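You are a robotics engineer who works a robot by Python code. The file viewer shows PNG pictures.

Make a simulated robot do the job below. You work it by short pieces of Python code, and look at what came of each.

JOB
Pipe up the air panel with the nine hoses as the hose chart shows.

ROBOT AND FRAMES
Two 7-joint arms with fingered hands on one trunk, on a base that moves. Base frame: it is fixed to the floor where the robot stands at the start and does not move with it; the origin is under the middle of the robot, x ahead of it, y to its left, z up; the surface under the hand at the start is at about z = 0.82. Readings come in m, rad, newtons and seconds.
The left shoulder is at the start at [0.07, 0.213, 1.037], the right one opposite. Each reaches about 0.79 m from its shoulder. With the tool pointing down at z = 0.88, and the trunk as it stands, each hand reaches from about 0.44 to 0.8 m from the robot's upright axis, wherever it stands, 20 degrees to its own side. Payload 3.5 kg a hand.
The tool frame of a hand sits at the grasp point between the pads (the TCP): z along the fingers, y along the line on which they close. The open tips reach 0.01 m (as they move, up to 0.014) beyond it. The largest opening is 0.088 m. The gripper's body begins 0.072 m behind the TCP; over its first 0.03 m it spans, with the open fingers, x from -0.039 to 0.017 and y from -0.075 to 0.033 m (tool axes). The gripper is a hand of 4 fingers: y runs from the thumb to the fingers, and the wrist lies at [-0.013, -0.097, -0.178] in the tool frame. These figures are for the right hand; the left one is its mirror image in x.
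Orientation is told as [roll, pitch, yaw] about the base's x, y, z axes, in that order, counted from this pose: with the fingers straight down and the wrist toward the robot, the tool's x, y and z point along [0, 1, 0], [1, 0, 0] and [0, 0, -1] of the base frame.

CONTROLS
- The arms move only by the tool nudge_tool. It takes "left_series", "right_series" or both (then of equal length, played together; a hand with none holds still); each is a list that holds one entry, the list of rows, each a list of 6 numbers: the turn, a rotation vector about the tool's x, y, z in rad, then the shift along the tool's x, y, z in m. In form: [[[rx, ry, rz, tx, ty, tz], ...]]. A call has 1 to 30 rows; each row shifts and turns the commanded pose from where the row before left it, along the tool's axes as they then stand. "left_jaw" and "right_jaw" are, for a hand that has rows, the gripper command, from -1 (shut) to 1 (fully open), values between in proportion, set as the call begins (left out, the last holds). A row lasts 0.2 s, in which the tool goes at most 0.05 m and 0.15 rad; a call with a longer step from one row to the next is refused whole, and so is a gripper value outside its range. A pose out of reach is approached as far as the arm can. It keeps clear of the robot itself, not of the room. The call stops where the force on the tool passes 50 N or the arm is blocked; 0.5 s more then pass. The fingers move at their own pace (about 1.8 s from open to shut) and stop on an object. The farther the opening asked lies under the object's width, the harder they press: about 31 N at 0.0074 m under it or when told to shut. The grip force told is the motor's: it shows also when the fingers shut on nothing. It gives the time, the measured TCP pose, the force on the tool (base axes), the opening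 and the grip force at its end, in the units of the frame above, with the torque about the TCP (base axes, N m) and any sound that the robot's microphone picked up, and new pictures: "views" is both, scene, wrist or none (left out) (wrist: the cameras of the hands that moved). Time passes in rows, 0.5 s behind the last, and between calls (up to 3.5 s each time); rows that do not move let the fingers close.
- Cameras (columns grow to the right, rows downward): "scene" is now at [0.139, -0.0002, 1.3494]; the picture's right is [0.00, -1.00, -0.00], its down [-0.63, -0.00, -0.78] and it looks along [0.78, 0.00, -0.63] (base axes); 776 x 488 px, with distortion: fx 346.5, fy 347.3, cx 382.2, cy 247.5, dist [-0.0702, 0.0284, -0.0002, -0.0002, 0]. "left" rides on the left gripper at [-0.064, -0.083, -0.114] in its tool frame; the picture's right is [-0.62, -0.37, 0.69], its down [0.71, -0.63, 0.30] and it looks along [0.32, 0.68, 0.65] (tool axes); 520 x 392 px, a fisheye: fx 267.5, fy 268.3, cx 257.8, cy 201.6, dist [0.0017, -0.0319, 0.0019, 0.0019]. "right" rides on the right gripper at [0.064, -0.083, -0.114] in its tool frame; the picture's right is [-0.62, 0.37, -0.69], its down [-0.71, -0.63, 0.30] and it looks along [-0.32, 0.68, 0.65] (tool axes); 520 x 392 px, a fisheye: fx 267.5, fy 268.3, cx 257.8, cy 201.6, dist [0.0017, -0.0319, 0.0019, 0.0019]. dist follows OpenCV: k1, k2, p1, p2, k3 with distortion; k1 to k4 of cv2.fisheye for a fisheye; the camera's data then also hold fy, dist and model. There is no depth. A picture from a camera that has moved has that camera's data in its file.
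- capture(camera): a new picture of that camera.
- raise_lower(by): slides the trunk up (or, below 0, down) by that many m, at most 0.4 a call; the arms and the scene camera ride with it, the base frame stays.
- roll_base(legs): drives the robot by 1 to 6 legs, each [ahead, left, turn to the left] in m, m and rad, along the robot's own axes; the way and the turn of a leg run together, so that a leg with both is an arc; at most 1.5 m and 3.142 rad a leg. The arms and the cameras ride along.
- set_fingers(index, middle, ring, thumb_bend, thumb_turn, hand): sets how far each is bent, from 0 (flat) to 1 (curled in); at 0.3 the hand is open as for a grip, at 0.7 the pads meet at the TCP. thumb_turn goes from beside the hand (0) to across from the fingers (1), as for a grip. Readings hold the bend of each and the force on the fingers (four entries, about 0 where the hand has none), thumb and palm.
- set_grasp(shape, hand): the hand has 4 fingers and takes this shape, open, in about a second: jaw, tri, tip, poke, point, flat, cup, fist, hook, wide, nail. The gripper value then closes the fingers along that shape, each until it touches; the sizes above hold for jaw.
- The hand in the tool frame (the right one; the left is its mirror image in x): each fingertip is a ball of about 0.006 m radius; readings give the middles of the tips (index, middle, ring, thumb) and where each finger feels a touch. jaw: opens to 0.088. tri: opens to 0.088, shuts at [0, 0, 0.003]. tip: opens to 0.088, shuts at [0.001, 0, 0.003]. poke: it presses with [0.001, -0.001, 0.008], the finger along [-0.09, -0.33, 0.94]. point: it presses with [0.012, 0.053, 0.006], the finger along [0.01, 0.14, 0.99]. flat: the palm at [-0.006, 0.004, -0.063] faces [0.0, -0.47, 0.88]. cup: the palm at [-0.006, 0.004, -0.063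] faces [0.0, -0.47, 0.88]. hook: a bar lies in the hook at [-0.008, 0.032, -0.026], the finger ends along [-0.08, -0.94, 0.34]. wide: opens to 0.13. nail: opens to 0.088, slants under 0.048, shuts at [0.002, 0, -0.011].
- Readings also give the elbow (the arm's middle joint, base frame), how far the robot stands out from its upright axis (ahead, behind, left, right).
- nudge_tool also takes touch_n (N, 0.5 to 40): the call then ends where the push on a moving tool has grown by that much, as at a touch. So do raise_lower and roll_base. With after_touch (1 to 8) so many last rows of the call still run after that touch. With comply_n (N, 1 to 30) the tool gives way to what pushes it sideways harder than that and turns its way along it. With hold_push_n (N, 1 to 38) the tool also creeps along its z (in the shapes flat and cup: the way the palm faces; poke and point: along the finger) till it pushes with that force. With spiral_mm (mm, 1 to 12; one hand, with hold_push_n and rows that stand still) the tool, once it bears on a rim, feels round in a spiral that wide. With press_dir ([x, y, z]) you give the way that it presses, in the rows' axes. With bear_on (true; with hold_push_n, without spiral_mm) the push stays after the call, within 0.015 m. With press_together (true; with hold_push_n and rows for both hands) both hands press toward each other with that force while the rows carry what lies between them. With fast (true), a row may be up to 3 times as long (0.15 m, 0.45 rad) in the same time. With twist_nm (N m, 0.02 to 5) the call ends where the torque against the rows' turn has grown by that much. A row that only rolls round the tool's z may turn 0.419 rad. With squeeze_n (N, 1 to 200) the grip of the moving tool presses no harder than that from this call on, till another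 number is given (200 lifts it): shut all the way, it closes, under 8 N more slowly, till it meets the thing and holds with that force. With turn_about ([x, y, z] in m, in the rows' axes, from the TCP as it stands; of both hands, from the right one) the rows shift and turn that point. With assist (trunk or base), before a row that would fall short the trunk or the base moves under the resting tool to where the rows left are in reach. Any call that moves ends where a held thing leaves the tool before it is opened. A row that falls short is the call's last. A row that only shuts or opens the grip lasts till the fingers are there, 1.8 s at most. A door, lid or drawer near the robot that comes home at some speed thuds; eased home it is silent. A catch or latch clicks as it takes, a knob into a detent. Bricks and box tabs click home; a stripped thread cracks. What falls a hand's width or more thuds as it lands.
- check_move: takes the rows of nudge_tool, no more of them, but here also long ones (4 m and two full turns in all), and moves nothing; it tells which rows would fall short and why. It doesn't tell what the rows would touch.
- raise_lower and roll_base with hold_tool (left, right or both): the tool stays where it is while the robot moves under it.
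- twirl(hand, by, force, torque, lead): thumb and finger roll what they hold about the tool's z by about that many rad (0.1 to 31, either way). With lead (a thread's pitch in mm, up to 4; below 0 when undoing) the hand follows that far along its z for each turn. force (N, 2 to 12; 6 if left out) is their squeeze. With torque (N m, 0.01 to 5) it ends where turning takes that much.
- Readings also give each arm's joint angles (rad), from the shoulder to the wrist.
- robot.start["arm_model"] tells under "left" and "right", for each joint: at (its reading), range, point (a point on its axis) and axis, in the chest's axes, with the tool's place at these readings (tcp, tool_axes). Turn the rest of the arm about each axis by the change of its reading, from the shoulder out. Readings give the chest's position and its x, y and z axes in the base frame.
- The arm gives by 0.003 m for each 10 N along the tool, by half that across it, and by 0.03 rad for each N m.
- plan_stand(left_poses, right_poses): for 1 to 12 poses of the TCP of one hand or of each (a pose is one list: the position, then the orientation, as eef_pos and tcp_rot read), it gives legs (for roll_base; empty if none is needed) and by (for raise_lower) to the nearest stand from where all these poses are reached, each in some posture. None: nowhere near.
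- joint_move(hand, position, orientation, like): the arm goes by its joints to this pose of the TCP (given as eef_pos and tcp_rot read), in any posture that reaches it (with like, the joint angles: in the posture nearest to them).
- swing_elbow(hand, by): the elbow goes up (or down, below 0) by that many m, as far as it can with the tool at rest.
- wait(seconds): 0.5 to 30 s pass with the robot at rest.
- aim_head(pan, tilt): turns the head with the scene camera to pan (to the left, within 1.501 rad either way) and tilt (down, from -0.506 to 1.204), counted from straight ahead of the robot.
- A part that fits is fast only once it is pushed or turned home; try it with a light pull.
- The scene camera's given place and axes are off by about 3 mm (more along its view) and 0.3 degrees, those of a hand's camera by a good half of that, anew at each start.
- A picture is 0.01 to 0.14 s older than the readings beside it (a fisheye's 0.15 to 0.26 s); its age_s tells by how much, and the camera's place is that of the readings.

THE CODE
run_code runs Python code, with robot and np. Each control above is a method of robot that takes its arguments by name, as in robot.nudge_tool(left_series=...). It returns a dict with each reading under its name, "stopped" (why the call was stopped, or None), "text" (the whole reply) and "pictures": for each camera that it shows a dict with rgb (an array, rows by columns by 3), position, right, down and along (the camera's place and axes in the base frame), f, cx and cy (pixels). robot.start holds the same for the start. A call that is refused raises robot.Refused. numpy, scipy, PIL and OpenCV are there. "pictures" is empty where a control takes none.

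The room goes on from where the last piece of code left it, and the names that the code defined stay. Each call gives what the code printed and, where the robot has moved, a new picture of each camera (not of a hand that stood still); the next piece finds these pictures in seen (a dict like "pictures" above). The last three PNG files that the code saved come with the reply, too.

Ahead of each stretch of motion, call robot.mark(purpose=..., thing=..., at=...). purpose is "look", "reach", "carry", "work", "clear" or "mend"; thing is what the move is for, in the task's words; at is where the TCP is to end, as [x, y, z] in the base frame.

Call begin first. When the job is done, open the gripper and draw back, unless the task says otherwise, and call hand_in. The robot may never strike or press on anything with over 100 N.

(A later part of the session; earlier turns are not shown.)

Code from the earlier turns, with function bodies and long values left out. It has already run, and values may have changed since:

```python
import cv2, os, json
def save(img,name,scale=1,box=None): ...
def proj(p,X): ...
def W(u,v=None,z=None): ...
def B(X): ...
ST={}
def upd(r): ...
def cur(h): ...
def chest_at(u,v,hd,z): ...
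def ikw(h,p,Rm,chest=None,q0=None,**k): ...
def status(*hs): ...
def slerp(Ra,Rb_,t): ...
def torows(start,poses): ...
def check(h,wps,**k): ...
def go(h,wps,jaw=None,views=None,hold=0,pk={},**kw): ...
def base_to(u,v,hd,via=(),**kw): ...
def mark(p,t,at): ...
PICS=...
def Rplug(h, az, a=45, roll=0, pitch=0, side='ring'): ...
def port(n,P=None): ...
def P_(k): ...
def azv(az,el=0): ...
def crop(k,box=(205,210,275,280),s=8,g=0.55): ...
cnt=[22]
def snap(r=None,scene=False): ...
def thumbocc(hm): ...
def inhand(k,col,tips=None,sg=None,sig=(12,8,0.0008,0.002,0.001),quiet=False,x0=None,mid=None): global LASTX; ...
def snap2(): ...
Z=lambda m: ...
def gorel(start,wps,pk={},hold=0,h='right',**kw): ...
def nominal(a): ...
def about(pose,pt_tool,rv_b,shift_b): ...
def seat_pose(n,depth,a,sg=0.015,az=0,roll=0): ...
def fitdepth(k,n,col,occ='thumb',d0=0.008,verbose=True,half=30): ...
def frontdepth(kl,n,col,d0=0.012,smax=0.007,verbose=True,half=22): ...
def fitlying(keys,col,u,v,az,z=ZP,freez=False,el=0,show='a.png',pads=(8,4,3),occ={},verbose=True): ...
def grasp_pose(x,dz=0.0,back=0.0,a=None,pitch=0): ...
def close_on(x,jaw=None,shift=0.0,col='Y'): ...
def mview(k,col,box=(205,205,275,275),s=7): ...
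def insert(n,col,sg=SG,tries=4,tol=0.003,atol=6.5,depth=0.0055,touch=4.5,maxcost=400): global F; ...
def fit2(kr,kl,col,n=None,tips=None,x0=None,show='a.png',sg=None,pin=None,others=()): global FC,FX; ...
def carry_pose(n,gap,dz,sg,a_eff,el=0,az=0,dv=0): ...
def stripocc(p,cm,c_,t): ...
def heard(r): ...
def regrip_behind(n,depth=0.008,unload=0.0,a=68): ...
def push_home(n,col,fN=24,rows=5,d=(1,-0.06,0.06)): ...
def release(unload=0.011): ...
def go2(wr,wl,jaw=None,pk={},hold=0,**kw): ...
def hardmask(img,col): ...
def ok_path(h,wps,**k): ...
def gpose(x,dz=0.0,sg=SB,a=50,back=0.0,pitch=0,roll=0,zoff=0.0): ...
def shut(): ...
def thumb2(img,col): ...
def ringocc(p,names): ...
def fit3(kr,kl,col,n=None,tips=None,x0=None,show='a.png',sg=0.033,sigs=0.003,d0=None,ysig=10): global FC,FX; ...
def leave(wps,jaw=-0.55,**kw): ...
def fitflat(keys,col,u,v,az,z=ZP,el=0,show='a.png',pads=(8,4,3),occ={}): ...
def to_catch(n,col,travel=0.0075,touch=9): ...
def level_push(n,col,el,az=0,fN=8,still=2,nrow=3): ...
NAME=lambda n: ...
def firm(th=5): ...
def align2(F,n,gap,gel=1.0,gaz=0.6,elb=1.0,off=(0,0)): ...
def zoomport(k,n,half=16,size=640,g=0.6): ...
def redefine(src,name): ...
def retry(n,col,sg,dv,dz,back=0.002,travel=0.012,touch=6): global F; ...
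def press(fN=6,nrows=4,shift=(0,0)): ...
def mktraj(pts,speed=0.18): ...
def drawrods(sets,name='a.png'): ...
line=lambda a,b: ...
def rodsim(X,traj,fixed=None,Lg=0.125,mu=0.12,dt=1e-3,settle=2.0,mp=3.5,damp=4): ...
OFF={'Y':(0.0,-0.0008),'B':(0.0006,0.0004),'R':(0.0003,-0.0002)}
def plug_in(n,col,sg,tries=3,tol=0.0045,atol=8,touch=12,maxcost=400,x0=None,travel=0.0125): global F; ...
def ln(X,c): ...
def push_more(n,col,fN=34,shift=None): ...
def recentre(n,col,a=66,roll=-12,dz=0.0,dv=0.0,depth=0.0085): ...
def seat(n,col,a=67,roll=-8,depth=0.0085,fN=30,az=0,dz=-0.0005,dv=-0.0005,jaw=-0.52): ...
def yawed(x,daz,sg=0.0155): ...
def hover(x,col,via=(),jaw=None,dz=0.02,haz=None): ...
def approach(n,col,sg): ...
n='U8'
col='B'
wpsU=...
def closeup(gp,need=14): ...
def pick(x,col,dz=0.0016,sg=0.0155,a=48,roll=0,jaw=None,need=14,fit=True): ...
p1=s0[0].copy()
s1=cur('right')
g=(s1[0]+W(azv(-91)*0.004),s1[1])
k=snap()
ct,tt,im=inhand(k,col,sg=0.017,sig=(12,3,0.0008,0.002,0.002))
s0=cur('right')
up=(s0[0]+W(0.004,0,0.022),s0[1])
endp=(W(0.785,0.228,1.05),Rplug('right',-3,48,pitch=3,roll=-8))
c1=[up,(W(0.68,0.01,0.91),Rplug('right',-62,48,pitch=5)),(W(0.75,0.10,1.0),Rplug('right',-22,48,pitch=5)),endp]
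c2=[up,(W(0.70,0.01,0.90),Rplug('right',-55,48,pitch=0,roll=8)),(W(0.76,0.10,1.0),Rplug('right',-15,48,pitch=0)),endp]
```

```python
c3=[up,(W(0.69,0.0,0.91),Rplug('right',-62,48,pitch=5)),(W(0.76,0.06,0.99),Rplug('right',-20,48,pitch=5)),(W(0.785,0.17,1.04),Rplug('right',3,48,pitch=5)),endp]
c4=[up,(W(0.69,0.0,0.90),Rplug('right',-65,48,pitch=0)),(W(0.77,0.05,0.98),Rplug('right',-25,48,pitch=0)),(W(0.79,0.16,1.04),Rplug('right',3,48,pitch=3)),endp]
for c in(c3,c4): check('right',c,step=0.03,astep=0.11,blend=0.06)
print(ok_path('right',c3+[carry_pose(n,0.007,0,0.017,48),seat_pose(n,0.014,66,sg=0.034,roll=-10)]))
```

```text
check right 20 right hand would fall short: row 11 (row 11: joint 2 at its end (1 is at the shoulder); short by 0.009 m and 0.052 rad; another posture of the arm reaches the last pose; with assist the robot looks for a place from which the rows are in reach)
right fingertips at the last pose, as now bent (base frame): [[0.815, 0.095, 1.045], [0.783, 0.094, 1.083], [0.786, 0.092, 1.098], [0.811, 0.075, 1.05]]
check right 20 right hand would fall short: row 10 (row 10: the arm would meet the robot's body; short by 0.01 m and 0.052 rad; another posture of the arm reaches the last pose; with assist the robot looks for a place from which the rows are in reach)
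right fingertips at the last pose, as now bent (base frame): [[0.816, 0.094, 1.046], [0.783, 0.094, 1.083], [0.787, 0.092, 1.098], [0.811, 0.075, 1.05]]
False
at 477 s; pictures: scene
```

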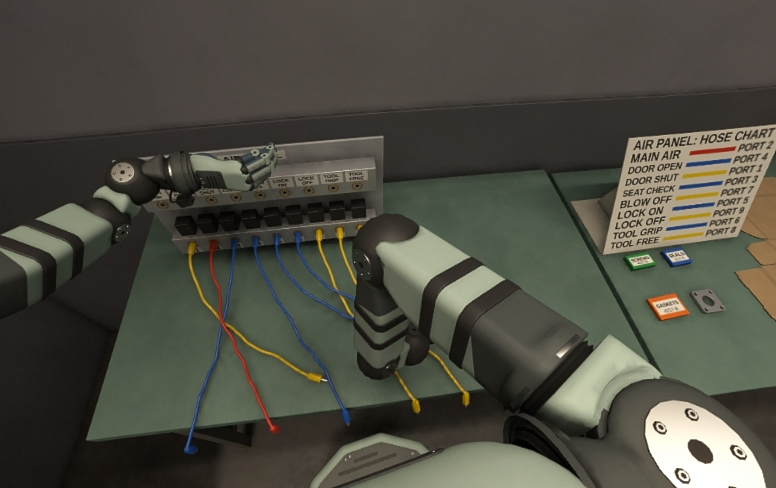

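```python
check('right',c1,step=0.022,astep=0.08,blend=0.06)
check('right',c1+[carry_pose(n,0.007,0,0.017,48),seat_pose(n,0.014,66,sg=0.034,roll=-10)],step=0.03,astep=0.11,blend=0.03)
```

```text
check right 25 right hand would fall short: row 15 (row 15: the arm would meet the robot's body; short by 0.007 m and 0.035 rad; another posture of the arm reaches the last pose; with assist the robot looks for a place from which the rows are in reach)
right fingertips at the last pose, as now bent (base frame): [[0.815, 0.094, 1.046], [0.783, 0.094, 1.083], [0.786, 0.092, 1.098], [0.811, 0.075, 1.05]]
check right 24 right hand would fall short: row 11 (row 11: the arm would meet the robot's body; short by 0.004 m and 0.017 rad; another posture of the arm reaches the last pose; with assist the robot looks for a place from which the rows are in reach)
right fingertips at the last pose, as now bent (base frame): [[0.865, 0.107, 1.027], [0.824, 0.106, 1.055], [0.824, 0.106, 1.07], [0.861, 0.088, 1.031]]
at 477 s; pictures: scene
```

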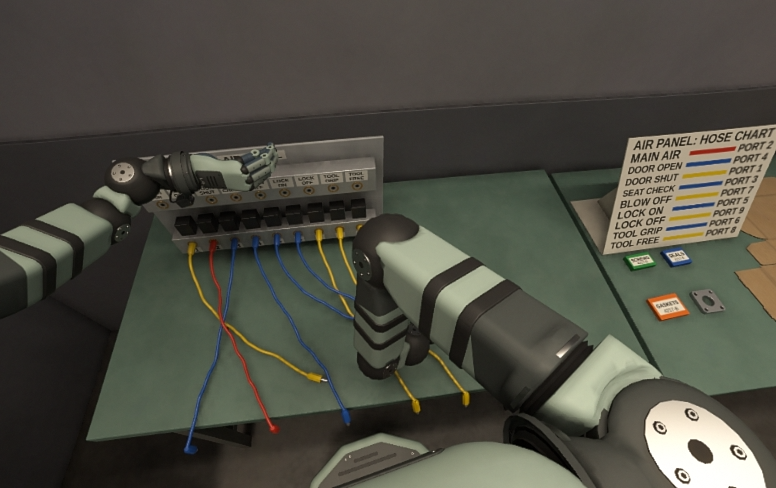

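```python
rng=np.random.default_rng(0)
PKU=dict(step=0.03,astep=0.11,blend=0.06)
def findpath(pre,mids,post,tries=25,sp=(0.025,0.03,0.02),sa=(10,7,8),pk=PKU):
    # mids: [(u,v,z,az,pitch,roll)]
    for t in range(tries):
        s=0 if t==0 else min(1.5,0.5+t/12)
        w=[(W(np.array(m[:3])+s*rng.normal(0,sp)),Rplug('right',m[3]+s*rng.normal(0,sa[0]),48,pitch=m[4]+s*rng.normal(0,sa[1]),roll=m[5]+s*rng.normal(0,sa[2]))) for m in mids]
        if ok_path('right',pre+w+post,**pk): print('try',t,[np.round(B(x[0]),3) for x in w]);return pre+w+post
wps=findpath([up],[(0.68,0.01,0.91,-62,5,0),(0.75,0.10,1.0,-22,5,0)],[endp],sp=(0.015,0.02,0.015)) or c1
mark('carry','blue hose from port 6 to TOOL GRIP',carry_pose(n,0.007,0,0.017,46)[0])
r=go('right',wps,pk=PKU,hold=2);status('right');print(ST['right_fingertips'],ST['right_touch'])
kr,kl=snap2();save(PICS[kl]['rgb'],'b.png',1.5)
if firm(): F=fit2(kr,kl,col,n,sg=0.016)
```

```text
try 5 [array([ 0.674, -0.011,  0.934]), array([0.772, 0.124, 1.009])]
t 481.6 stopped None | base [0.2224 0.2185] hd 10.1 chest z 1.2714
  right p [0.7838 0.2269 1.0503] F [-0.6  1.6  0.4] T [ 0.01 -0.03  0.01] w 0.0092 g 20.1 ff [18.7, 0.1, 0.0, 0.1, 18.7, 0.0] 
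    q [2.34, -0.126, 0.094, 2.044, -0.328, 0.625, -1.611] elbow [0.548  0.102  1.4571]
  >> right joints allow a turn about the tool's z of: [1.92, -0.524]
[[0.001, 0.0097, 0.0024], [-0.0075, -0.0017, -0.0494], [-0.021, -0.0036, -0.0551], [0.0023, -0.0104, 0.0025]] [[0.0008, 0.0067, 0.003], None, None, [0.0017, -0.0061, 0.002]]
R162 pitch 17.1 yaw -0.9 dy 0.5 dw -0.2 s 15.1 gapL [-0.1  0.9] cost 87 | tip rel U8 [-52.2 -22.6  14.6] az -4.8 el -5.4
at 482 s; pictures: scene, right, b.png, a.png
```

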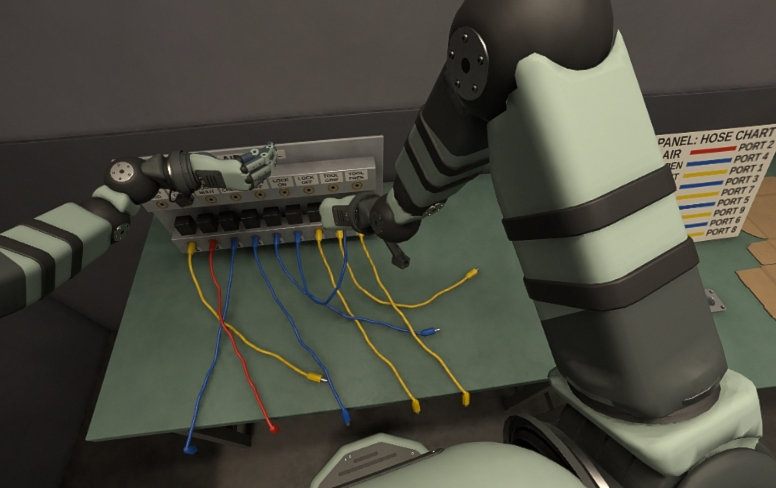

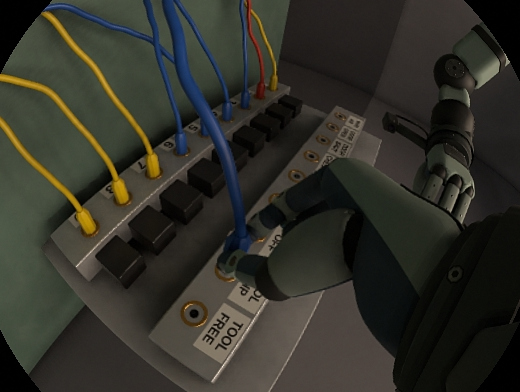

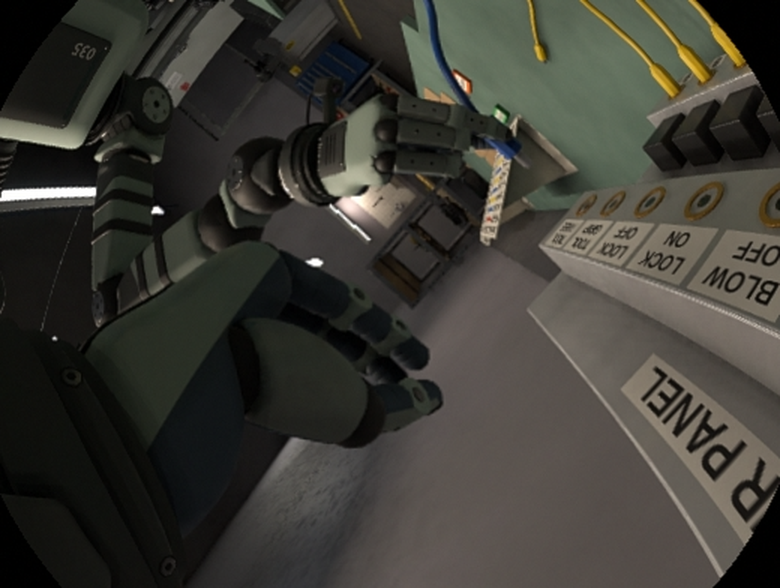

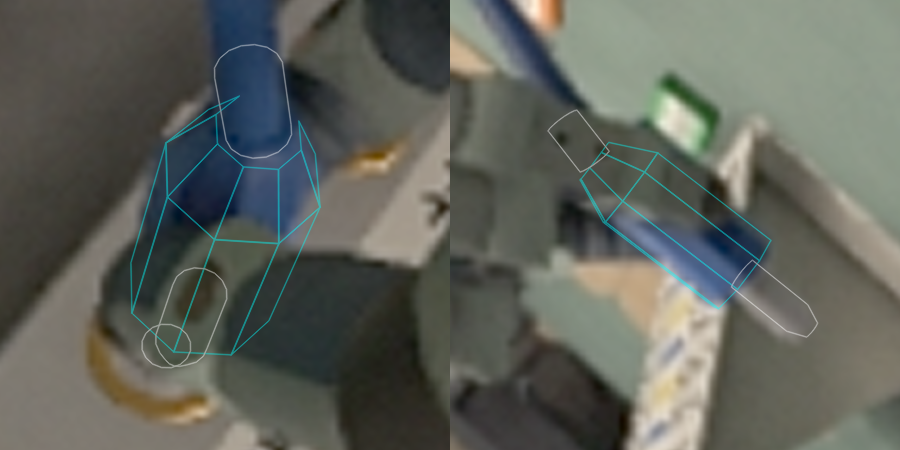

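```python
def approach2(n,col,sg,elb=1.5):
    w=align2(F,n,0.0075,elb=elb,gaz=0.9,off=OFF[col])
    r=gorel(F['tool'],[(w[0]+W(-0.015,0,0.003),w[1]),w],pk=dict(step=0.022,blend=0.015),hold=2);status('right')
    if r['stopped']: return None
    return plug_in(n,col,sg,x0=FX)
dp=approach2(n,col,0.0152,elb=2.5);print(dp)
if dp and dp>0.0055: print(seat(n,col,roll=-10,a=66,fN=33))
```

```text
t 483.1 stopped None | base [0.2224 0.2184] hd 10.1 chest z 1.2714
  right p [0.829  0.2486 1.0334] F [ 0.4 -1.2 -0.1] T [-0.04 -0.04  0.01] w 0.0092 g 20.1 ff [19.2, 0.0, 0.1, 0.1, 19.3, 0.0] 
    q [2.206, -0.127, 0.059, 1.826, -0.4, 0.553, -1.695] elbow [0.5707 0.1045 1.4221]
  >> right joints allow a turn about the tool's z of: [2.443, -0.524]
R163 pitch 16.5 yaw -1.1 dy 0.2 dw 0.1 s 15.1 gapL [-0.6  0.8] cost 114 | tip rel U8 [-8.7  0.6  0.5] az -0.5 el -2.4
t 485.1 stopped None | base [0.2223 0.2184] hd 10.1 chest z 1.27
  right p [0.846  0.2483 1.0332] F [-6.6 -0.4 -1.1] T [-0.01  0.06 -0.01] w 0.0091 g 20.2 ff [19.4, 0.0, 0.0, 0.0, 20.1, 0.0] 
    q [2.166, -0.122, 0.044, 1.749, -0.407, 0.534, -1.698] elbow [0.5744 0.1009 1.4103]
  >> right joints allow a turn about the tool's z of: [3.491, -0.698]
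R164 pitch 16.4 yaw -0.4 dy 0.4 dw -0.1 s 15.2 gapL [-0.7  0.3] cost 145 | tip rel U8 [8.3 0.8 0.9] az 0.1 el -1.0
L164 U8 depth 8.1 dz 1.5 cost 26
0.00811037873609127
regrip err [ 0.     -0.0012 -0.0017] None
L165 U8 depth 8.3 dz 0.6 cost 16
w 0.0 [0.6, 0.1, 0.1, 0.0, 0.3, 0.0] [[-0.0008, 0.0034, 0.0067], None, None, [-0.0008, -0.0043, 0.0057]] err [-0.0002 -0.0004  0.0002] [-1.501   0.4439 -0.6   ]
t 489.4 stopped None | base [0.2221 0.2185] hd 10.1 chest z 1.2714
  right p [0.833  0.2509 1.0307] F [-26.   -1.5   1.3] T [ 0.    0.05 -0.07] w 0.0 g 4.9 ff [9.9, 0.0, 0.1, 0.1, 8.3, 0.0] 
    q [2.114, -0.176, 0.023, 1.803, -0.436, 0.77, -1.831] elbow [0.5773 0.1199 1.3949]
  >> right joints allow a turn about the tool's z of: [5.236, -0.349]
  >> heard: snap
[0.0074 0.0024 0.0008] [[0.0036, 0.0042, 0.0039], [-0.0066, -0.0032, -0.0426], [-0.0211, -0.0066, -0.0483], [0.0014, -0.0104, 0.0042]]
L166 U8 depth 13.0 dz 0.5 cost 13
True
at 489 s; pictures: scene, right, left, a.png, c.png, b.png
```

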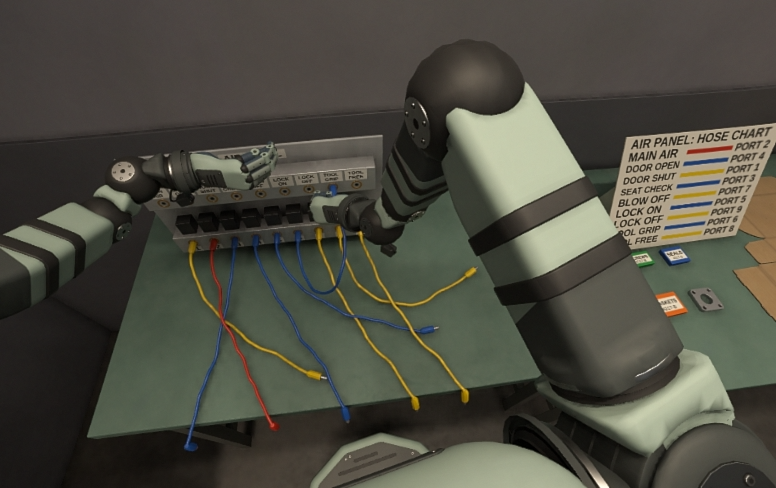

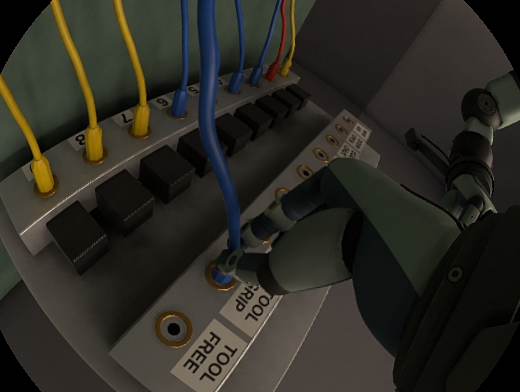

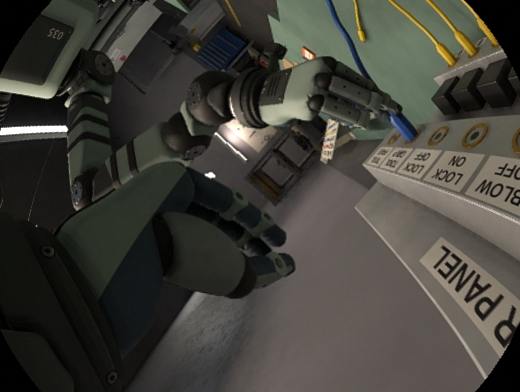

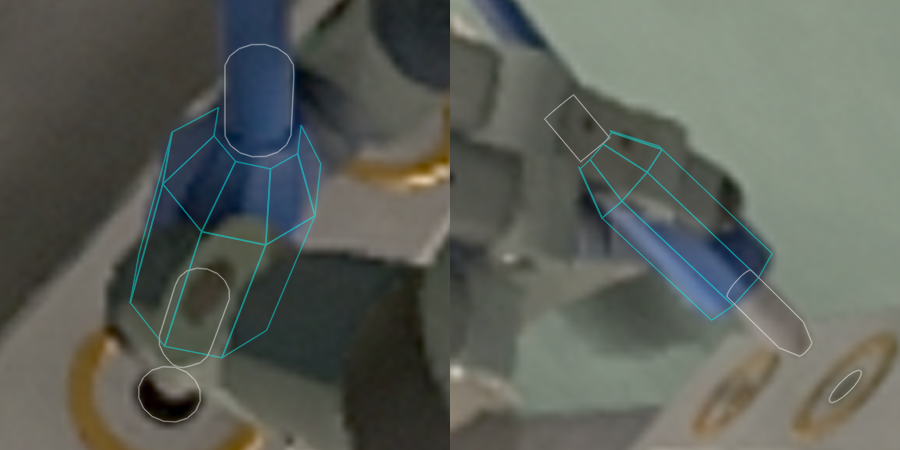

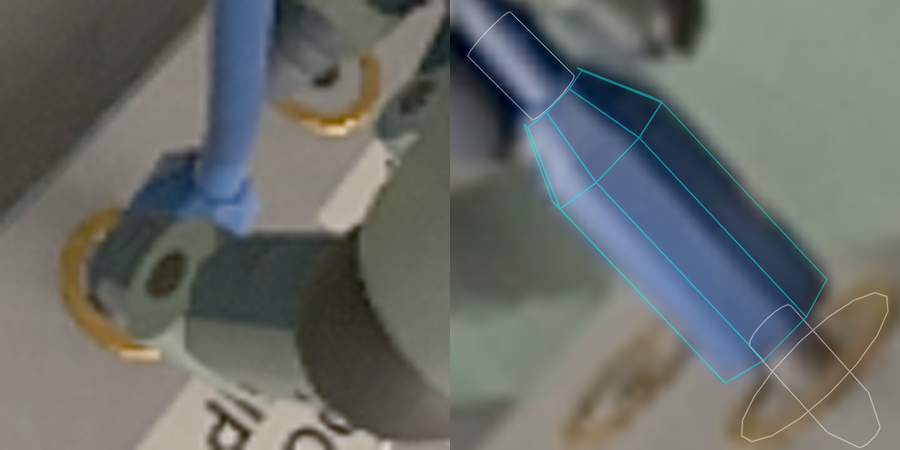

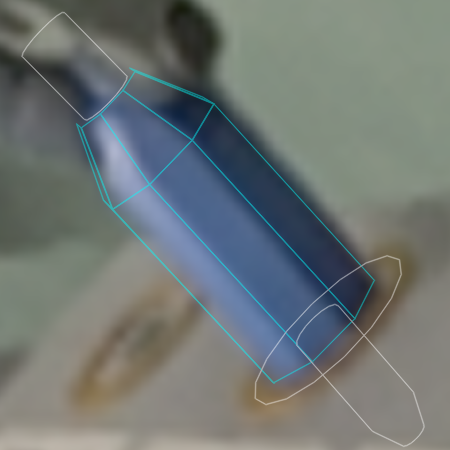

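```python
k=snap(scene=True);i=cnt[0];print([k for k in PICS if k[0]=='S'][-6:])
xy=fitlying(['S%d'%i,'S156'],'Y',0.452,0.03,-175,z=0.815,el=-25,freez=True,show='a.png')
xy1=fitlying(['S%d'%i,'S156','S146','S136'],'Y',0.452,0.13,-170,z=0.815,el=-25,freez=True,show='b.png')
def reachmap(x,us=(0.22,0.15,0.08),dvs=(0.1,0.2,0.3,0.4),hd=10,z=1.271,q0=[1.4,-0.1,0.1,1.7,0.6,0.8,1.8]):
    g=gpose(x,sg=0.0155,a=48)
    for u0 in us:
        for dv in dvs:
            q,e,el=ikw('right',*g,chest=chest_at(u0+0.004,x[1]+dv,hd,z),q0=q0);print(u0,round(x[1]+dv,2),np.round(q,2),np.round(e,4),el)
reachmap(xy)
```

```text
['S112', 'S117', 'S136', 'S146', 'S156', 'S167']
plug [   0.4485    0.0444 -159.7042    0.882   -64.192    33.7053   20.7417] cost 47
plug [   0.4597    0.1256 -157.4397    0.8005  -52.2466    6.7817   46.5502] cost 98
0.22 0.14 [ 1.59 -0.37  0.81  2.4   1.44  0.13  2.69] 0.0326 [0.569  0.1179 1.2579]
0.22 0.24 [ 1.39 -0.37  0.45  2.48  1.44  0.37  2.97] 0.0339 [0.5644 0.2091 1.1986]
0.22 0.34 [ 1.21 -0.37  0.1   2.48  1.44  0.55  2.97] 0.048 [0.5507 0.2975 1.1478]
0.22 0.44 [ 1.65  0.99 -0.07  2.48  1.05  1.54  1.54] 0.0001 [0.5297 0.0306 1.2556]
0.15 0.14 [ 1.65 -0.37  0.72  2.29  1.44  0.16  2.56] 0.0037 [0.5005 0.1164 1.2721]
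0.15 0.24 [ 1.55 -0.27  0.44  2.48  1.44  0.45  2.75] 0.0023 [0.5175 0.1855 1.2407]
0.15 0.34 [ 1.43 -0.05  0.09  2.48  1.44  0.87  2.76] 0.0106 [0.5376 0.2138 1.2016]
0.15 0.44 [ 1.44 -0.07 -0.64  2.41  0.11  1.23  1.82] 0.0002 [0.5427 0.2995 1.2107]
0.08 0.14 [ 1.74 -0.24  0.66  2.14  1.35  0.2   2.25] 0.0001 [0.4499 0.082  1.2973]
0.08 0.24 [ 1.76 -0.11  0.38  2.33  1.21  0.48  2.28] 0.0 [0.4673 0.1397 1.3008]
0.08 0.34 [1.78 0.07 0.02 2.37 0.93 0.8  2.04] 0.0 [0.4802 0.1793 1.3039]
0.08 0.44 [ 1.84  0.26 -0.46  2.27  0.14  0.95  1.31] 0.0002 [0.4771 0.2086 1.3214]
at 489 s; pictures: a.png, b.png
```

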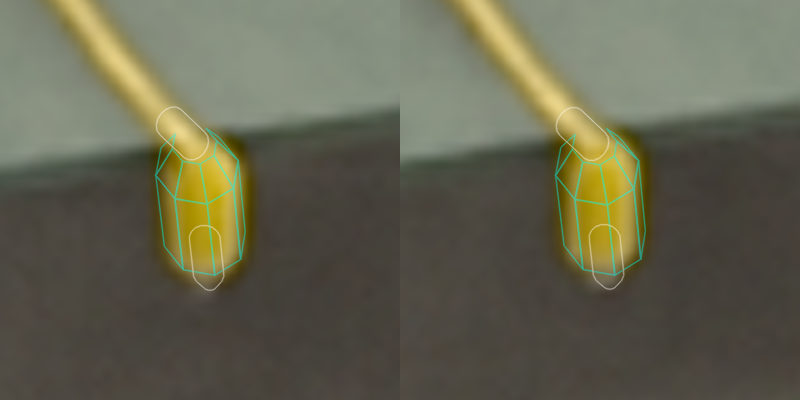

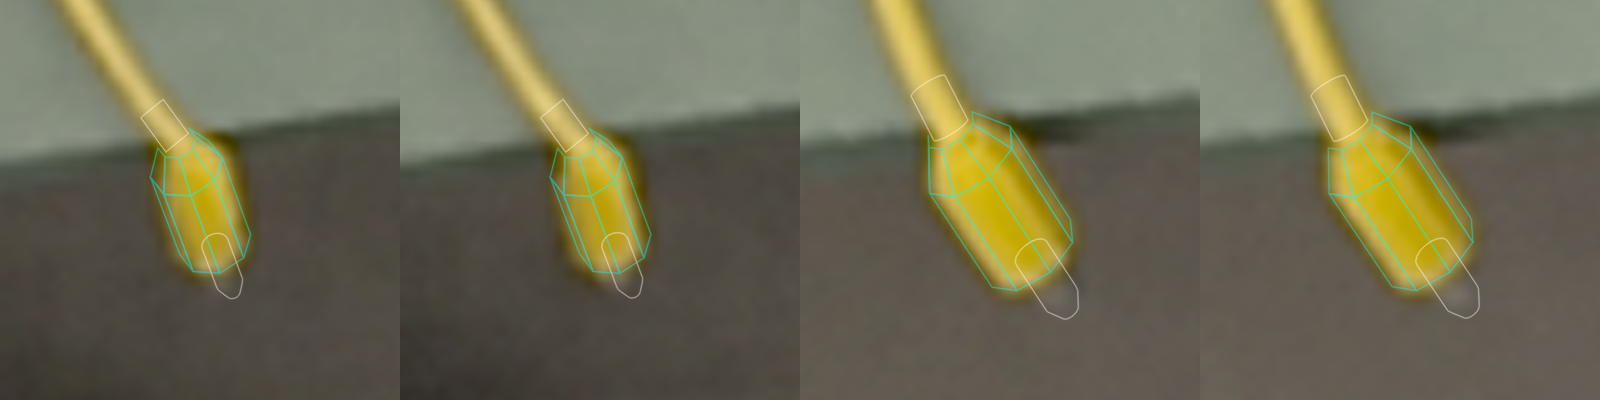

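```python
xy=np.array([0.458,0.024,-165,0.801,-50,0,0])
reachmap(xy,us=(0.18,0.14,0.10),dvs=(0.15,0.25,0.32))
for roll in(-25,25):
    g=gpose(xy,sg=0.0155,a=48,roll=roll);print(roll,'wrist',B(g[0]+g[1]@np.array([-0.013,-0.097,-0.178])),'y',B(g[1][:,1]),ikw('right',*g,chest=chest_at(0.144,0.275,10,1.271),q0=[1.4,-0.1,0.1,1.7,0.6,0.8,1.8]))
pl0=cur('left');print(B(pl0[0]))
for du in(0.04,0.08,0.12):
    q,e,el=ikw('left',*pl0,chest=chest_at(0.2265-du,0.2185,10.1,1.271));print('left',du,np.round(q,2),round(e,4))
    for P in(carry_pose('U8',0.007,0,0.017,44),seat_pose('U8',0.014,66,sg=0.034,roll=-10)):
        q,e,el=ikw('right',*P,chest=chest_at(0.2265-du,0.2185,10.1,1.271));print('   right',np.round(q,2),round(e,4))
```

```text
0.18 0.17 [ 1.46 -0.22  0.52  2.05  1.24  0.2   2.21] 0.0001 [0.5502 0.1014 1.2155]
0.18 0.27 [ 1.46 -0.06  0.26  2.19  1.08  0.47  2.18] 0.0001 [0.5678 0.1526 1.2128]
0.18 0.34 [1.46 0.06 0.05 2.2  0.9  0.65 2.03] 0.0 [0.5759 0.1799 1.2121]
0.14 0.17 [ 1.53 -0.18  0.48  1.97  1.16  0.16  2.06] 0.0 [0.5178 0.0923 1.2354]
0.14 0.27 [ 1.55 -0.04  0.22  2.11  0.97  0.4   2.  ] 0.0 [0.534  0.1447 1.2389]
0.14 0.34 [1.56 0.08 0.01 2.13 0.78 0.56 1.85] 0.0 [0.5407 0.1756 1.2397]
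0.1 0.17 [ 1.59 -0.17  0.43  1.88  1.08  0.11  1.91] 0.0 [0.4818 0.0865 1.2502]
0.1 0.27 [ 1.62 -0.03  0.18  2.01  0.88  0.32  1.85] 0.0 [0.4965 0.1404 1.2574]
0.1 0.34 [ 1.62  0.08 -0.03  2.03  0.69  0.45  1.72] 0.0001 [0.5022 0.1747 1.2584]
-25 wrist [0.4193 0.0474 1.0118] y [ 0.5473 -0.7916 -0.2717] (array([ 1.6536, -0.0147, -0.17  ,  2.2213,  0.1965,  0.7694,  1.3189]), np.float64(5.3369932561663305e-05), array([0.5394, 0.1281, 1.2681]))
25 wrist [0.4513 0.1704 0.9591] y [-0.0781 -0.9592  0.2717] (array([ 1.4096, -0.0387,  0.4205,  1.811 ,  1.3152, -0.0109,  2.1583]), np.float64(1.1441328826350722e-05), array([0.5255, 0.1498, 1.1987]))
[0.8217 0.3425 1.1664]
left 0.04 [ 1.5   0.35  1.11  0.73 -0.79 -1.06 -2.64] 0.0001
   right [ 2.1  -0.02  0.05  1.56 -0.49  0.27 -1.56] 0.0
   right [ 2.07 -0.16  0.01  1.67 -0.41  0.69 -1.8 ] 0.0
left 0.08 [ 1.41  0.08  1.44  0.19 -0.33 -1.42 -2.97] 0.0029
   right [ 2.02 -0.    0.04  1.34 -0.48  0.15 -1.52] 0.0001
   right [ 2.   -0.14 -0.02  1.48 -0.41  0.57 -1.77] 0.0002
left 0.12 [ 1.44  0.13  1.38  0.33 -0.31 -1.23 -2.97] 0.0318
   right [ 1.9   0.01  0.05  1.07 -0.48  0.   -1.46] 0.0
   right [ 1.91 -0.11 -0.03  1.26 -0.4   0.44 -1.73] 0.0001
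at 489 s; pictures: none, as the robot has not moved
```

```python
def shifted(wps,du,dv): return [(p+W(du,dv,0),Rm) for p,Rm in wps]
s0=cur('right')
for du,dv in((0,-0.057),(0.04,-0.057)):
  for roll in(0,-15):
    h=gpose(xy,sg=0.014,a=44,roll=roll);hv=(h[0]-h[1][:,2]*0.04,h[1])
    wps=[(W(0.77,0.2,1.10),Rplug('right',-10,48))]+shifted([(W(0.66,0.06,1.04),Rplug('right',-55,48,pitch=-15)),(W(0.53,0.02,0.93),Rplug('right',-120,48,pitch=-40,roll=roll)),hv,h],du,dv)
    print(du,roll,end=' ');check('right',wps,blend=0.05)
```

```text
0 0 check right 28 right hand would fall short: row 10, 11, 12, 13, 14, 15, 16 (row 10: joint 4 at its end (1 is at the shoulder); short by 0.019 m and 0.07 rad; another posture of the arm reaches the last pose; with assist the robot looks for a place from which the rows are in reach)
right fingertips at the last pose, as now bent (base frame): [[0.475, -0.121, 0.807], [0.459, -0.115, 0.852], [0.445, -0.113, 0.856], [0.472, -0.107, 0.808]]
0 -15 check right 28 right hand would fall short: row 10, 11, 12, 13, 16 (row 10: joint 4 at its end (1 is at the shoulder); short by 0.011 m and 0.035 rad; another posture of the arm reaches the last pose; with assist the robot looks for a place from which the rows are in reach)
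right fingertips at the last pose, as now bent (base frame): [[0.476, -0.121, 0.807], [0.46, -0.125, 0.852], [0.445, -0.127, 0.856], [0.47, -0.108, 0.81]]
0.04 0 check right 28 every row is in reach
right fingertips at the last pose, as now bent (base frame): [[0.515, -0.128, 0.808], [0.499, -0.122, 0.852], [0.484, -0.12, 0.857], [0.512, -0.114, 0.809]]
0.04 -15 check right 28 every row is in reach
right fingertips at the last pose, as now bent (base frame): [[0.515, -0.128, 0.808], [0.5, -0.132, 0.852], [0.485, -0.134, 0.857], [0.509, -0.115, 0.811]]
at 489 s; pictures: scene
```

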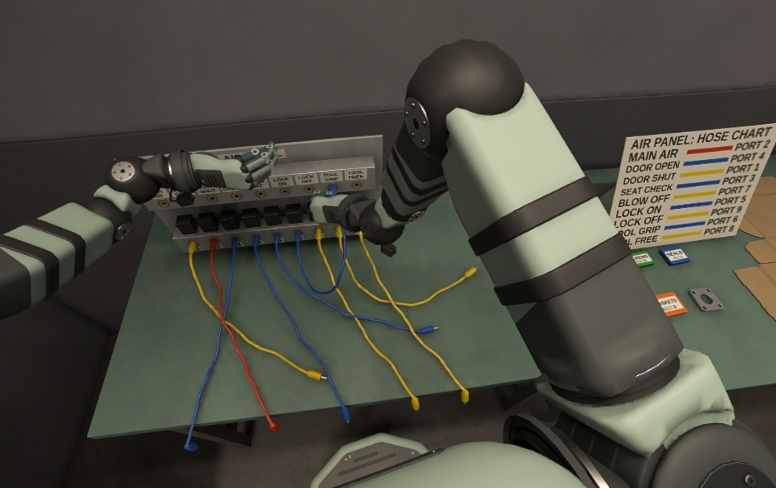

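```python
def leaveU(to,jaw=-0.52):
    s0=cur('right');p=B(s0[0])
    return leave([(W(0.80,p[1]-0.012,1.085),slerp(s0[1],to[1],0.4)),to],jaw=jaw,squeeze_n=20)
w=(W(0.775,0.17,1.10),Rplug('right',-15,48))
mark('clear','let go of the blue hose at TOOL GRIP',w[0])
r=leaveU(w);status('right')
h=gpose(xy,sg=0.014,a=44);hv=(h[0]-h[1][:,2]*0.035,h[1])
mark('reach','free end of the yellow hose from port 9',h[0])
r=base_to(0.18,0.275,10);status('right','left')
k=snap(r,scene=True);i=cnt[0]
wps=[(W(0.66,0.07,1.04),Rplug('right',-55,48,pitch=-15)),(W(0.53,0.02,0.93),Rplug('right',-120,48,pitch=-40)),hv]
if ok_path('right',wps,blend=0.05):
    pl=cur('left')
    r=go2(wps,[(pl[0]+W(0.036,0,0.0),pl[1])],pk=dict(blend=0.05),hold=2);status('right','left')
    k=snap(scene=True)
else: check('right',wps,blend=0.05)
```

```text
t 491.4 stopped None | base [0.2223 0.2184] hd 10.1 chest z 1.2709
  right p [0.7779 0.1691 1.0994] F [-0.1  0.6  0. ] T [0.03 0.01 0.02] w 0.0222 g 0.1 ff [0.0, 0.0, 0.0, 0.0, 0.0, 0.0] 
    q [2.52, 0.016, 0.047, 2.211, -0.307, 0.654, -1.478] elbow [0.5218 0.0521 1.4946]
  >> right joints allow a turn about the tool's z of: [0.524, -1.222]
t 493.0 stopped None | base [0.1796 0.2777] hd 10.1 chest z 1.2715
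  right p [0.7343 0.2277 1.0997] F [0.6 0.2 0. ] T [-0.06 -0.02  0.01] w 0.0222 g 0.1 ff [0.0, 0.1, 0.0, 0.0, 0.2, 0.0] 
    q [2.52, 0.016, 0.047, 2.211, -0.307, 0.656, -1.48] elbow [0.4793 0.1116 1.4961]
  left p [0.7838 0.4008 1.1656] F [ 0.6  0.7 -0.1] T [-0.02 -0.02 -0.03] w 0.0027 g 0.0 ff [0.1, 0.0, 0.0, 0.0, 0.1, 0.0] 
    q [1.653, 0.482, 0.901, 1.082, -0.826, -0.853, -2.705] elbow [0.461  0.6593 1.2775]
check right 23 right hand would fall short: row 11, 13 (row 11: joint 4 at its end (1 is at the shoulder); short by 0.01 m and 0.07 rad; another posture of the arm reaches the last pose; with assist the robot looks for a place from which the rows are in reach)
right fingertips at the last pose, as now bent (base frame): [[0.462, -0.076, 0.846], [0.449, -0.057, 0.888], [0.434, -0.055, 0.894], [0.459, -0.041, 0.846]]
at 493 s; pictures: scene, right, left
```

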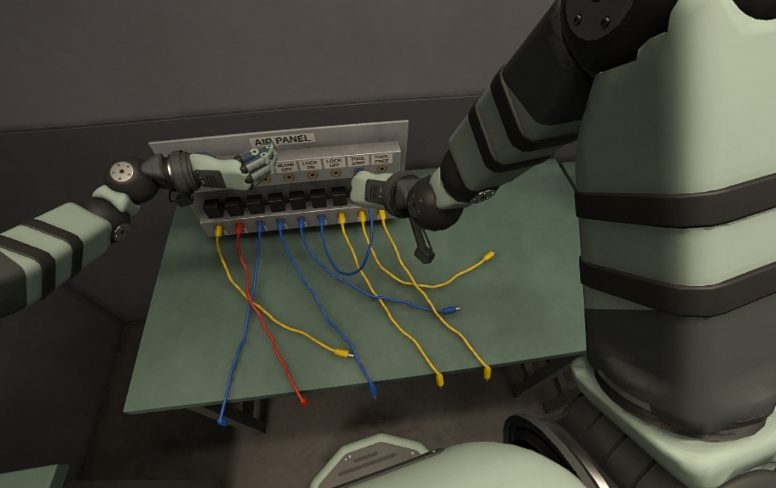

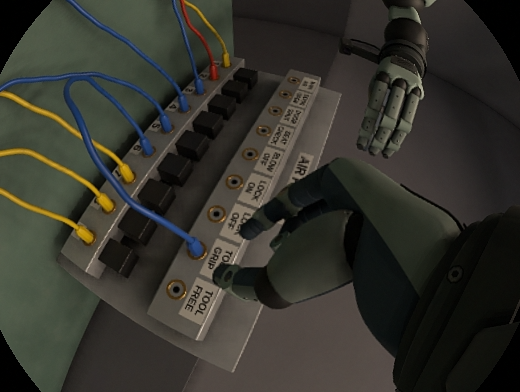

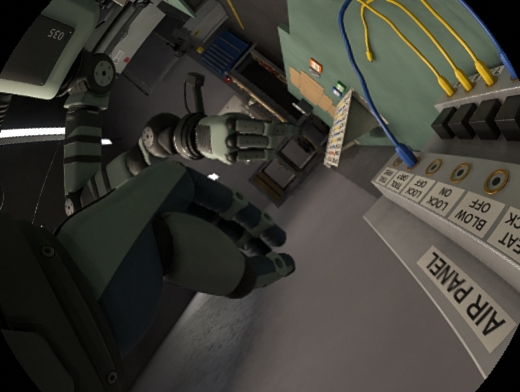

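```python
PKR=dict(step=0.04,astep=0.13,blend=0.05)
wps=findpath([],[(0.70,0.04,1.02,-55,-15,0),(0.57,0.0,0.90,-120,-35,0)],[hv],sp=(0.015,0.015,0.01),pk=PKR)
if wps:
    pl=cur('left')
    r=go2(wps,[(pl[0]+W(0.036,0,0.0),pl[1])],pk=PKR,hold=2);status('right','left')
    k=snap(scene=True)
    xy2=fitlying([k,'S%d'%i,'S146'],'Y',*xy[:3],z=xy[3],el=xy[4],freez=True,pads=(12,6,3,3))
```

```text
try 0 [array([0.7 , 0.04, 1.02]), array([ 0.57, -0.  ,  0.9 ])]
t 498.8 stopped None | base [0.1798 0.2775] hd 10.1 chest z 1.2713
  right p [0.4639 0.0232 0.8493] F [0.1 0.6 1.2] T [ 0.03  0.01 -0.02] w 0.0222 g 0.0 ff [0.1, 0.0, 0.0, 0.0, 0.1, 0.0] 
    q [1.52, -0.194, 0.188, 2.351, 1.059, 0.527, 2.414] elbow [0.5555 0.1884 1.2277]
  left p [0.8192 0.3993 1.1645] F [ 0.   0.5 -0.9] T [ 0.03 -0.   -0.02] w 0.0027 g 0.0 ff [0.1, 0.0, 0.1, 0.0, 0.1, 0.0] 
    q [1.518, 0.365, 1.089, 0.766, -0.785, -1.038, -2.651] elbow [0.4758 0.624  1.2441]
  >> left joints allow a turn about the tool's z of: [1.222, -3.665]
  >> right joints allow a turn about the tool's z of: [2.443, -0.349]
plug [   0.4611    0.0224 -175.3677    0.7935  -61.2808   34.77     73.3006] cost 196
at 499 s; pictures: scene, right, left, a.png
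```

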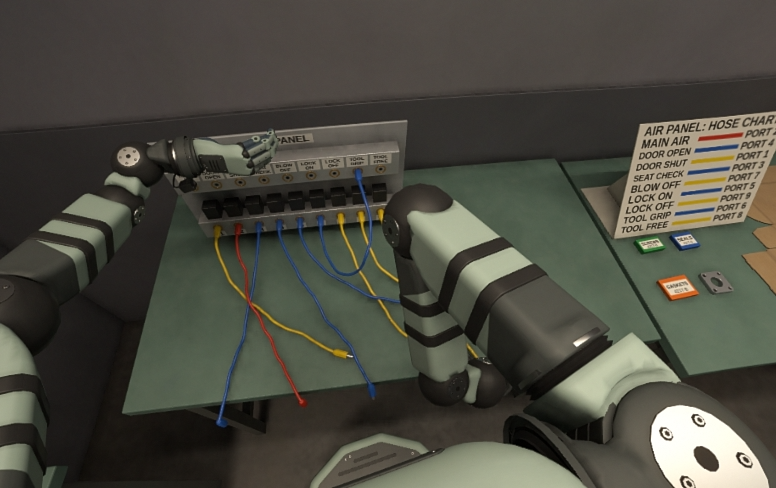

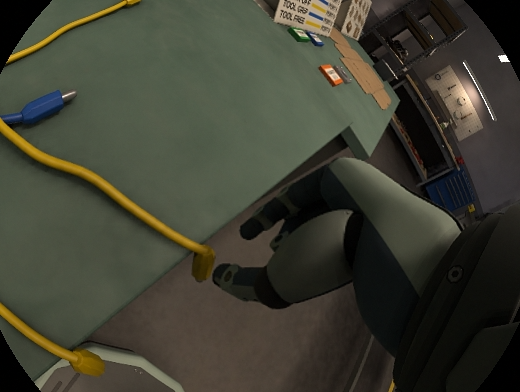

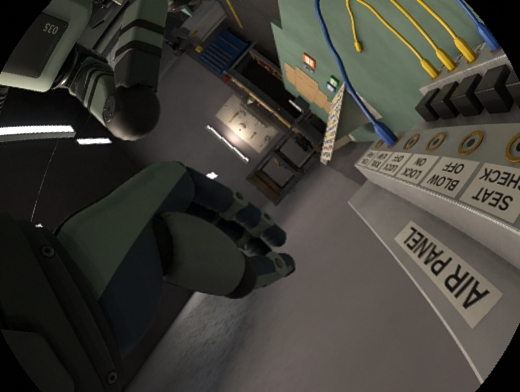

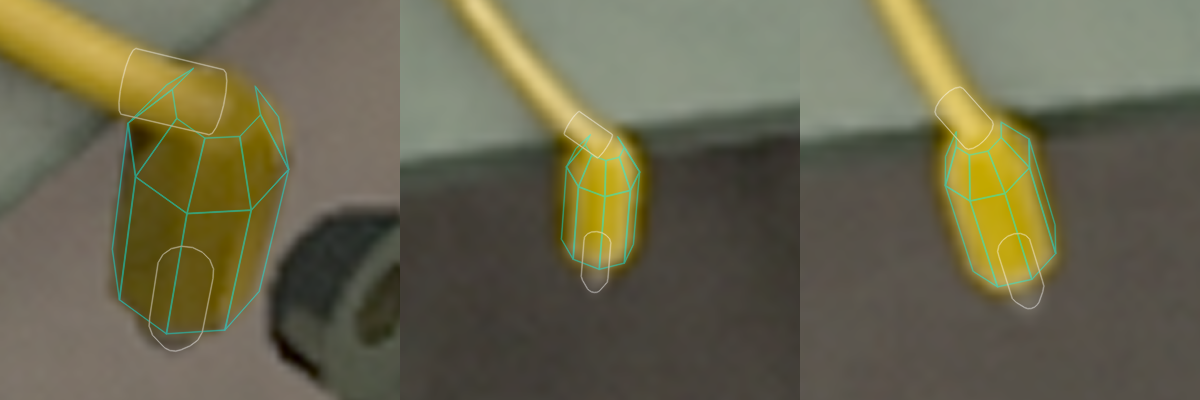

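```python
def overlay(k,lines,box,s=5,g=0.6):
    p=P_(k);im=crop(k,box,s,g)
    for X,c in lines:
        uv=(proj(p,W(np.array(X)))-np.array(box[:2])+0.5)*s;cv2.polylines(im,[np.int32(uv)],False,c,1,cv2.LINE_AA)
    return im
vs=np.linspace(-0.15,0.12,30)
save(overlay(k,[([[0.475,v,0.82] for v in vs],(255,0,0)),([[0.48,v,0.82] for v in vs],(0,255,255))],(100,170,300,340)),'a.png')
x_=fitlying([k,'S%d'%i],'Y',*xy2[:3],z=xy2[3],el=xy2[4],freez=True,pads=(3,3),show='b.png')
```

```text
plug [   0.4608    0.0214 -177.1379    0.7914  -61.719    53.2716   33.6328] cost 120
at 499 s; pictures: a.png, b.png
```

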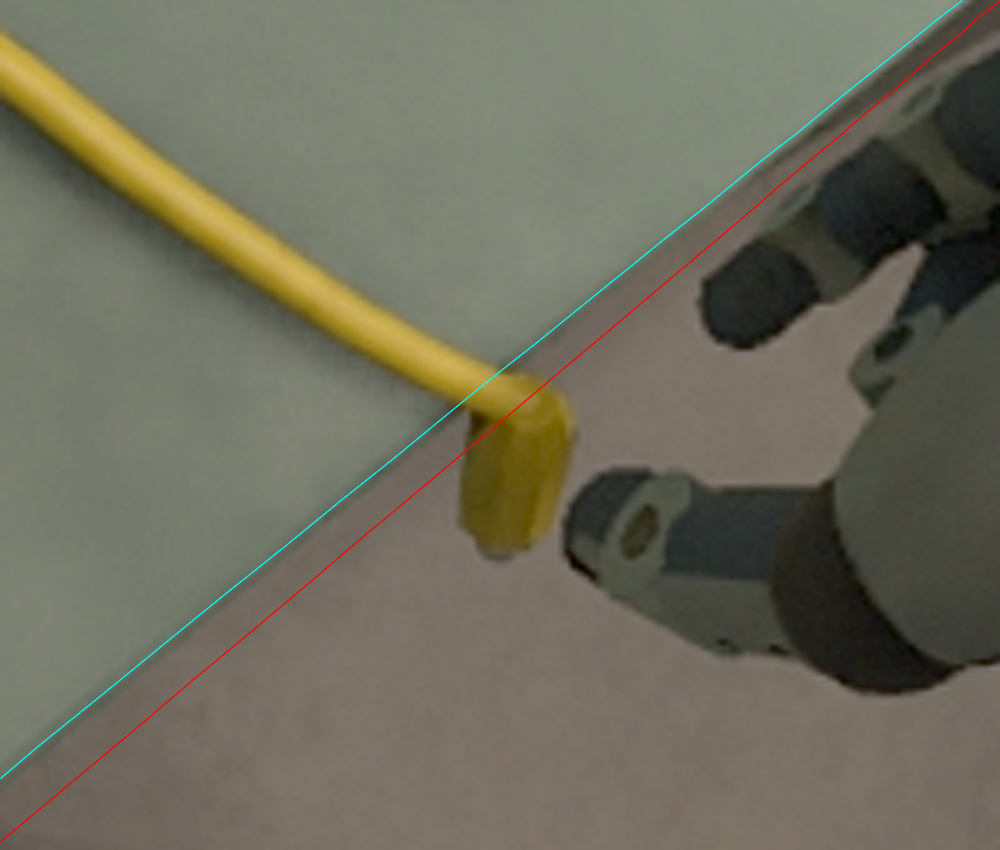

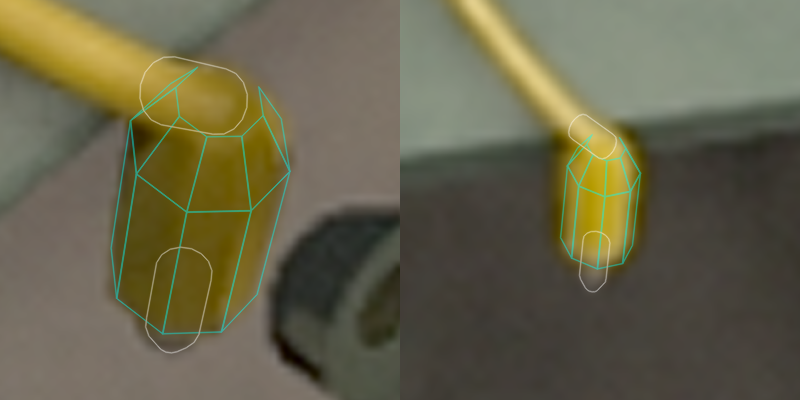

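```python
xy=np.array([0.4615,0.0233,-177,0.7955,-62,0,0])
def pickhang(x,col,sg=0.015,a=48,roll=0,need=14,out=0.0005):
    gp=gpose(x,sg=sg,a=a,roll=roll);gp=(gp[0]-gp[1][:,2]*out,gp[1])
    pre=(gp[0]-gp[1][:,2]*0.018,gp[1])
    r=go('right',[pre,gp],pk=dict(step=0.012,blend=0.01),hold=2)
    print('aim err',B(cur('right')[0]-gp[0]),'F',B(ST['right_contact_force']),ST['right_finger forces'],r['stopped'])
    k=snap();x1=fitlying([k],col,*x[:3],z=x[3],el=x[4],occ={k:thumbocc(hardmask(PICS[k]['rgb'],col))},show='b.png',pads=(5,3))
    tp,tR=cur('right');print('grip point in tool',np.round(tR.T@(W(np.array([x1[0],x1[1],x1[3]])-azv(x1[2],x1[4])*sg)-tp),4))
    return gp
gp=pickhang(xy,'Y');save(crop('R%d'%cnt[0],(180,190,290,300),6),'a.png')
```

```text
aim err [ 0.0002 -0.0002 -0.0004] F [ 0.549   0.9103 -0.4   ] [0.0, 0.0, 0.0, 0.0, 0.0, 0.1] None
plug [   0.4638    0.0199 -164.0611    0.7956  -64.3805   37.9144   41.9287] cost 98
grip point in tool [0.0013 0.0018 0.003 ]
at 501 s; pictures: scene, right, b.png, a.png
```

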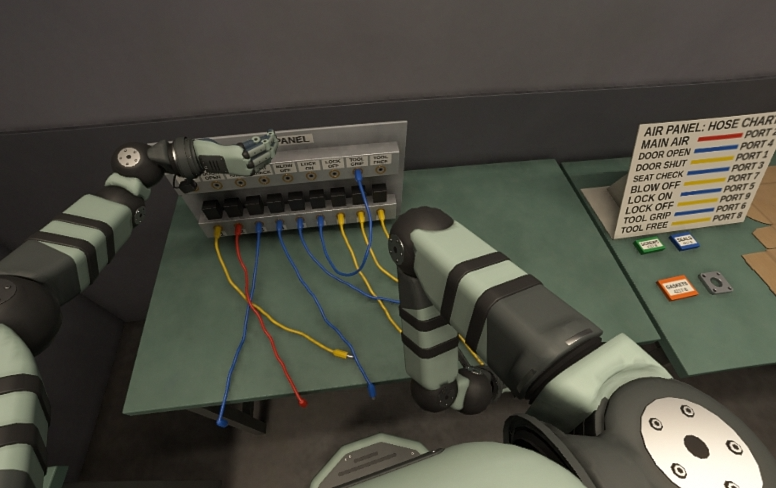

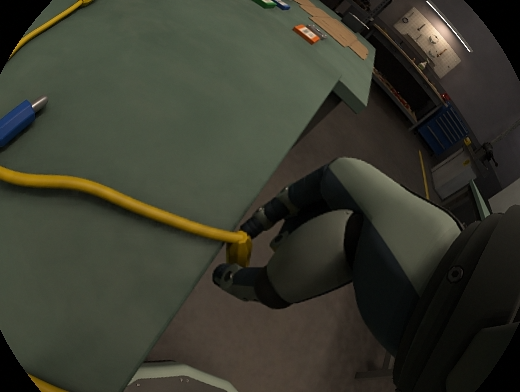

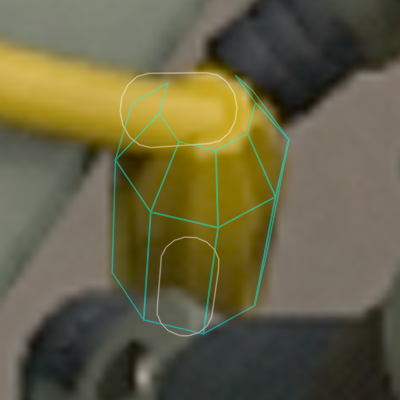

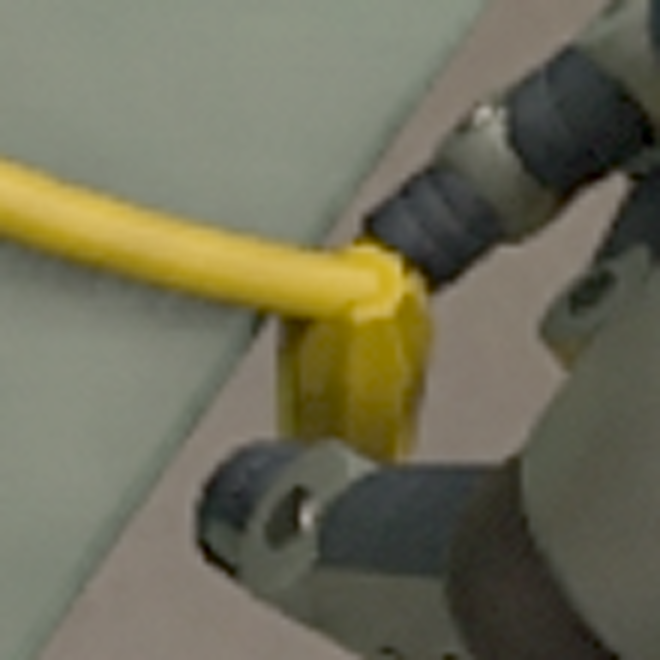

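```python
def closehang(need=14):
    r=upd(robot.nudge_tool(right_series=[[[0.]*6]],right_jaw=-1,squeeze_n=20))
    for i in range(3):
        print('  g',ST['right_grip_force'],ST['right_finger forces'])
        if firm(need): break
        r=upd(robot.nudge_tool(right_series=[[[0.]*6]]))
    status('right');print(ST['right_fingertips'],ST['right_touch'])
closehang();k=snap();ct,tt,im=inhand(k,'Y',sg=0.015,sig=(12,3,0.0008,0.002,0.002));save(im,'a.png')
n='U7';col='Y'
# the loop of the blue hose on TOOL GRIP, for clearance
def loopsim(lo,up,pts):
    X=np.linspace(np.array(pts[0][0],float),port(lo),19);return X
s0=cur('right');up=(s0[0]+W(0.004,0,0.035),Rplug('right',-172,48,pitch=-52))
endp=(W(0.785,0.292,1.07),Rplug('right',0,48,pitch=3,roll=-8))
wps=findpath([up],[(0.56,0.0,0.90,-120,-25,0),(0.67,0.04,1.02,-55,0,0),(0.75,0.18,1.09,-10,8,-5)],[endp],sp=(0.015,0.015,0.01),pk=dict(step=0.04,astep=0.13,blend=0.06))
```

```text
g 20.0 [16.3, 0.0, 0.0, 0.0, 16.6, 0.0]
t 501.7 stopped None | base [0.1798 0.2775] hd 10.1 chest z 1.2741
  right p [0.4677 0.0234 0.8117] F [-0.2  0.5 -0.1] T [-0.   -0.03  0.  ] w 0.0089 g 20.0 ff [16.3, 0.0, 0.0, 0.0, 16.6, 0.0] 
    q [1.395, -0.171, 0.195, 2.178, 1.082, 0.48, 2.597] elbow [0.553  0.1786 1.1971]
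  >> right joints allow a turn about the tool's z of: [2.443, -0.349]
[[-0.0002, 0.0101, 0.0029], [-0.0073, -0.003, -0.0419], [-0.0209, -0.0056, -0.0489], [-0.0004, -0.011, 0.0024]] [[0.0009, 0.0074, 0.0032], None, None, [0.001, -0.0072, 0.0018]]
R171 pitch 13.7 yaw 2.9 dy 1.8 dw 0.8 s 15.2 roll 25 hose -19 40 cost 53 sd [0.8 1.8] tip [-16.9   2.8  26.6]
try 0 [array([0.56, 0.  , 0.9 ]), array([0.67, 0.04, 1.02]), array([0.75, 0.18, 1.09])]
at 502 s; pictures: scene, right, a.png
```

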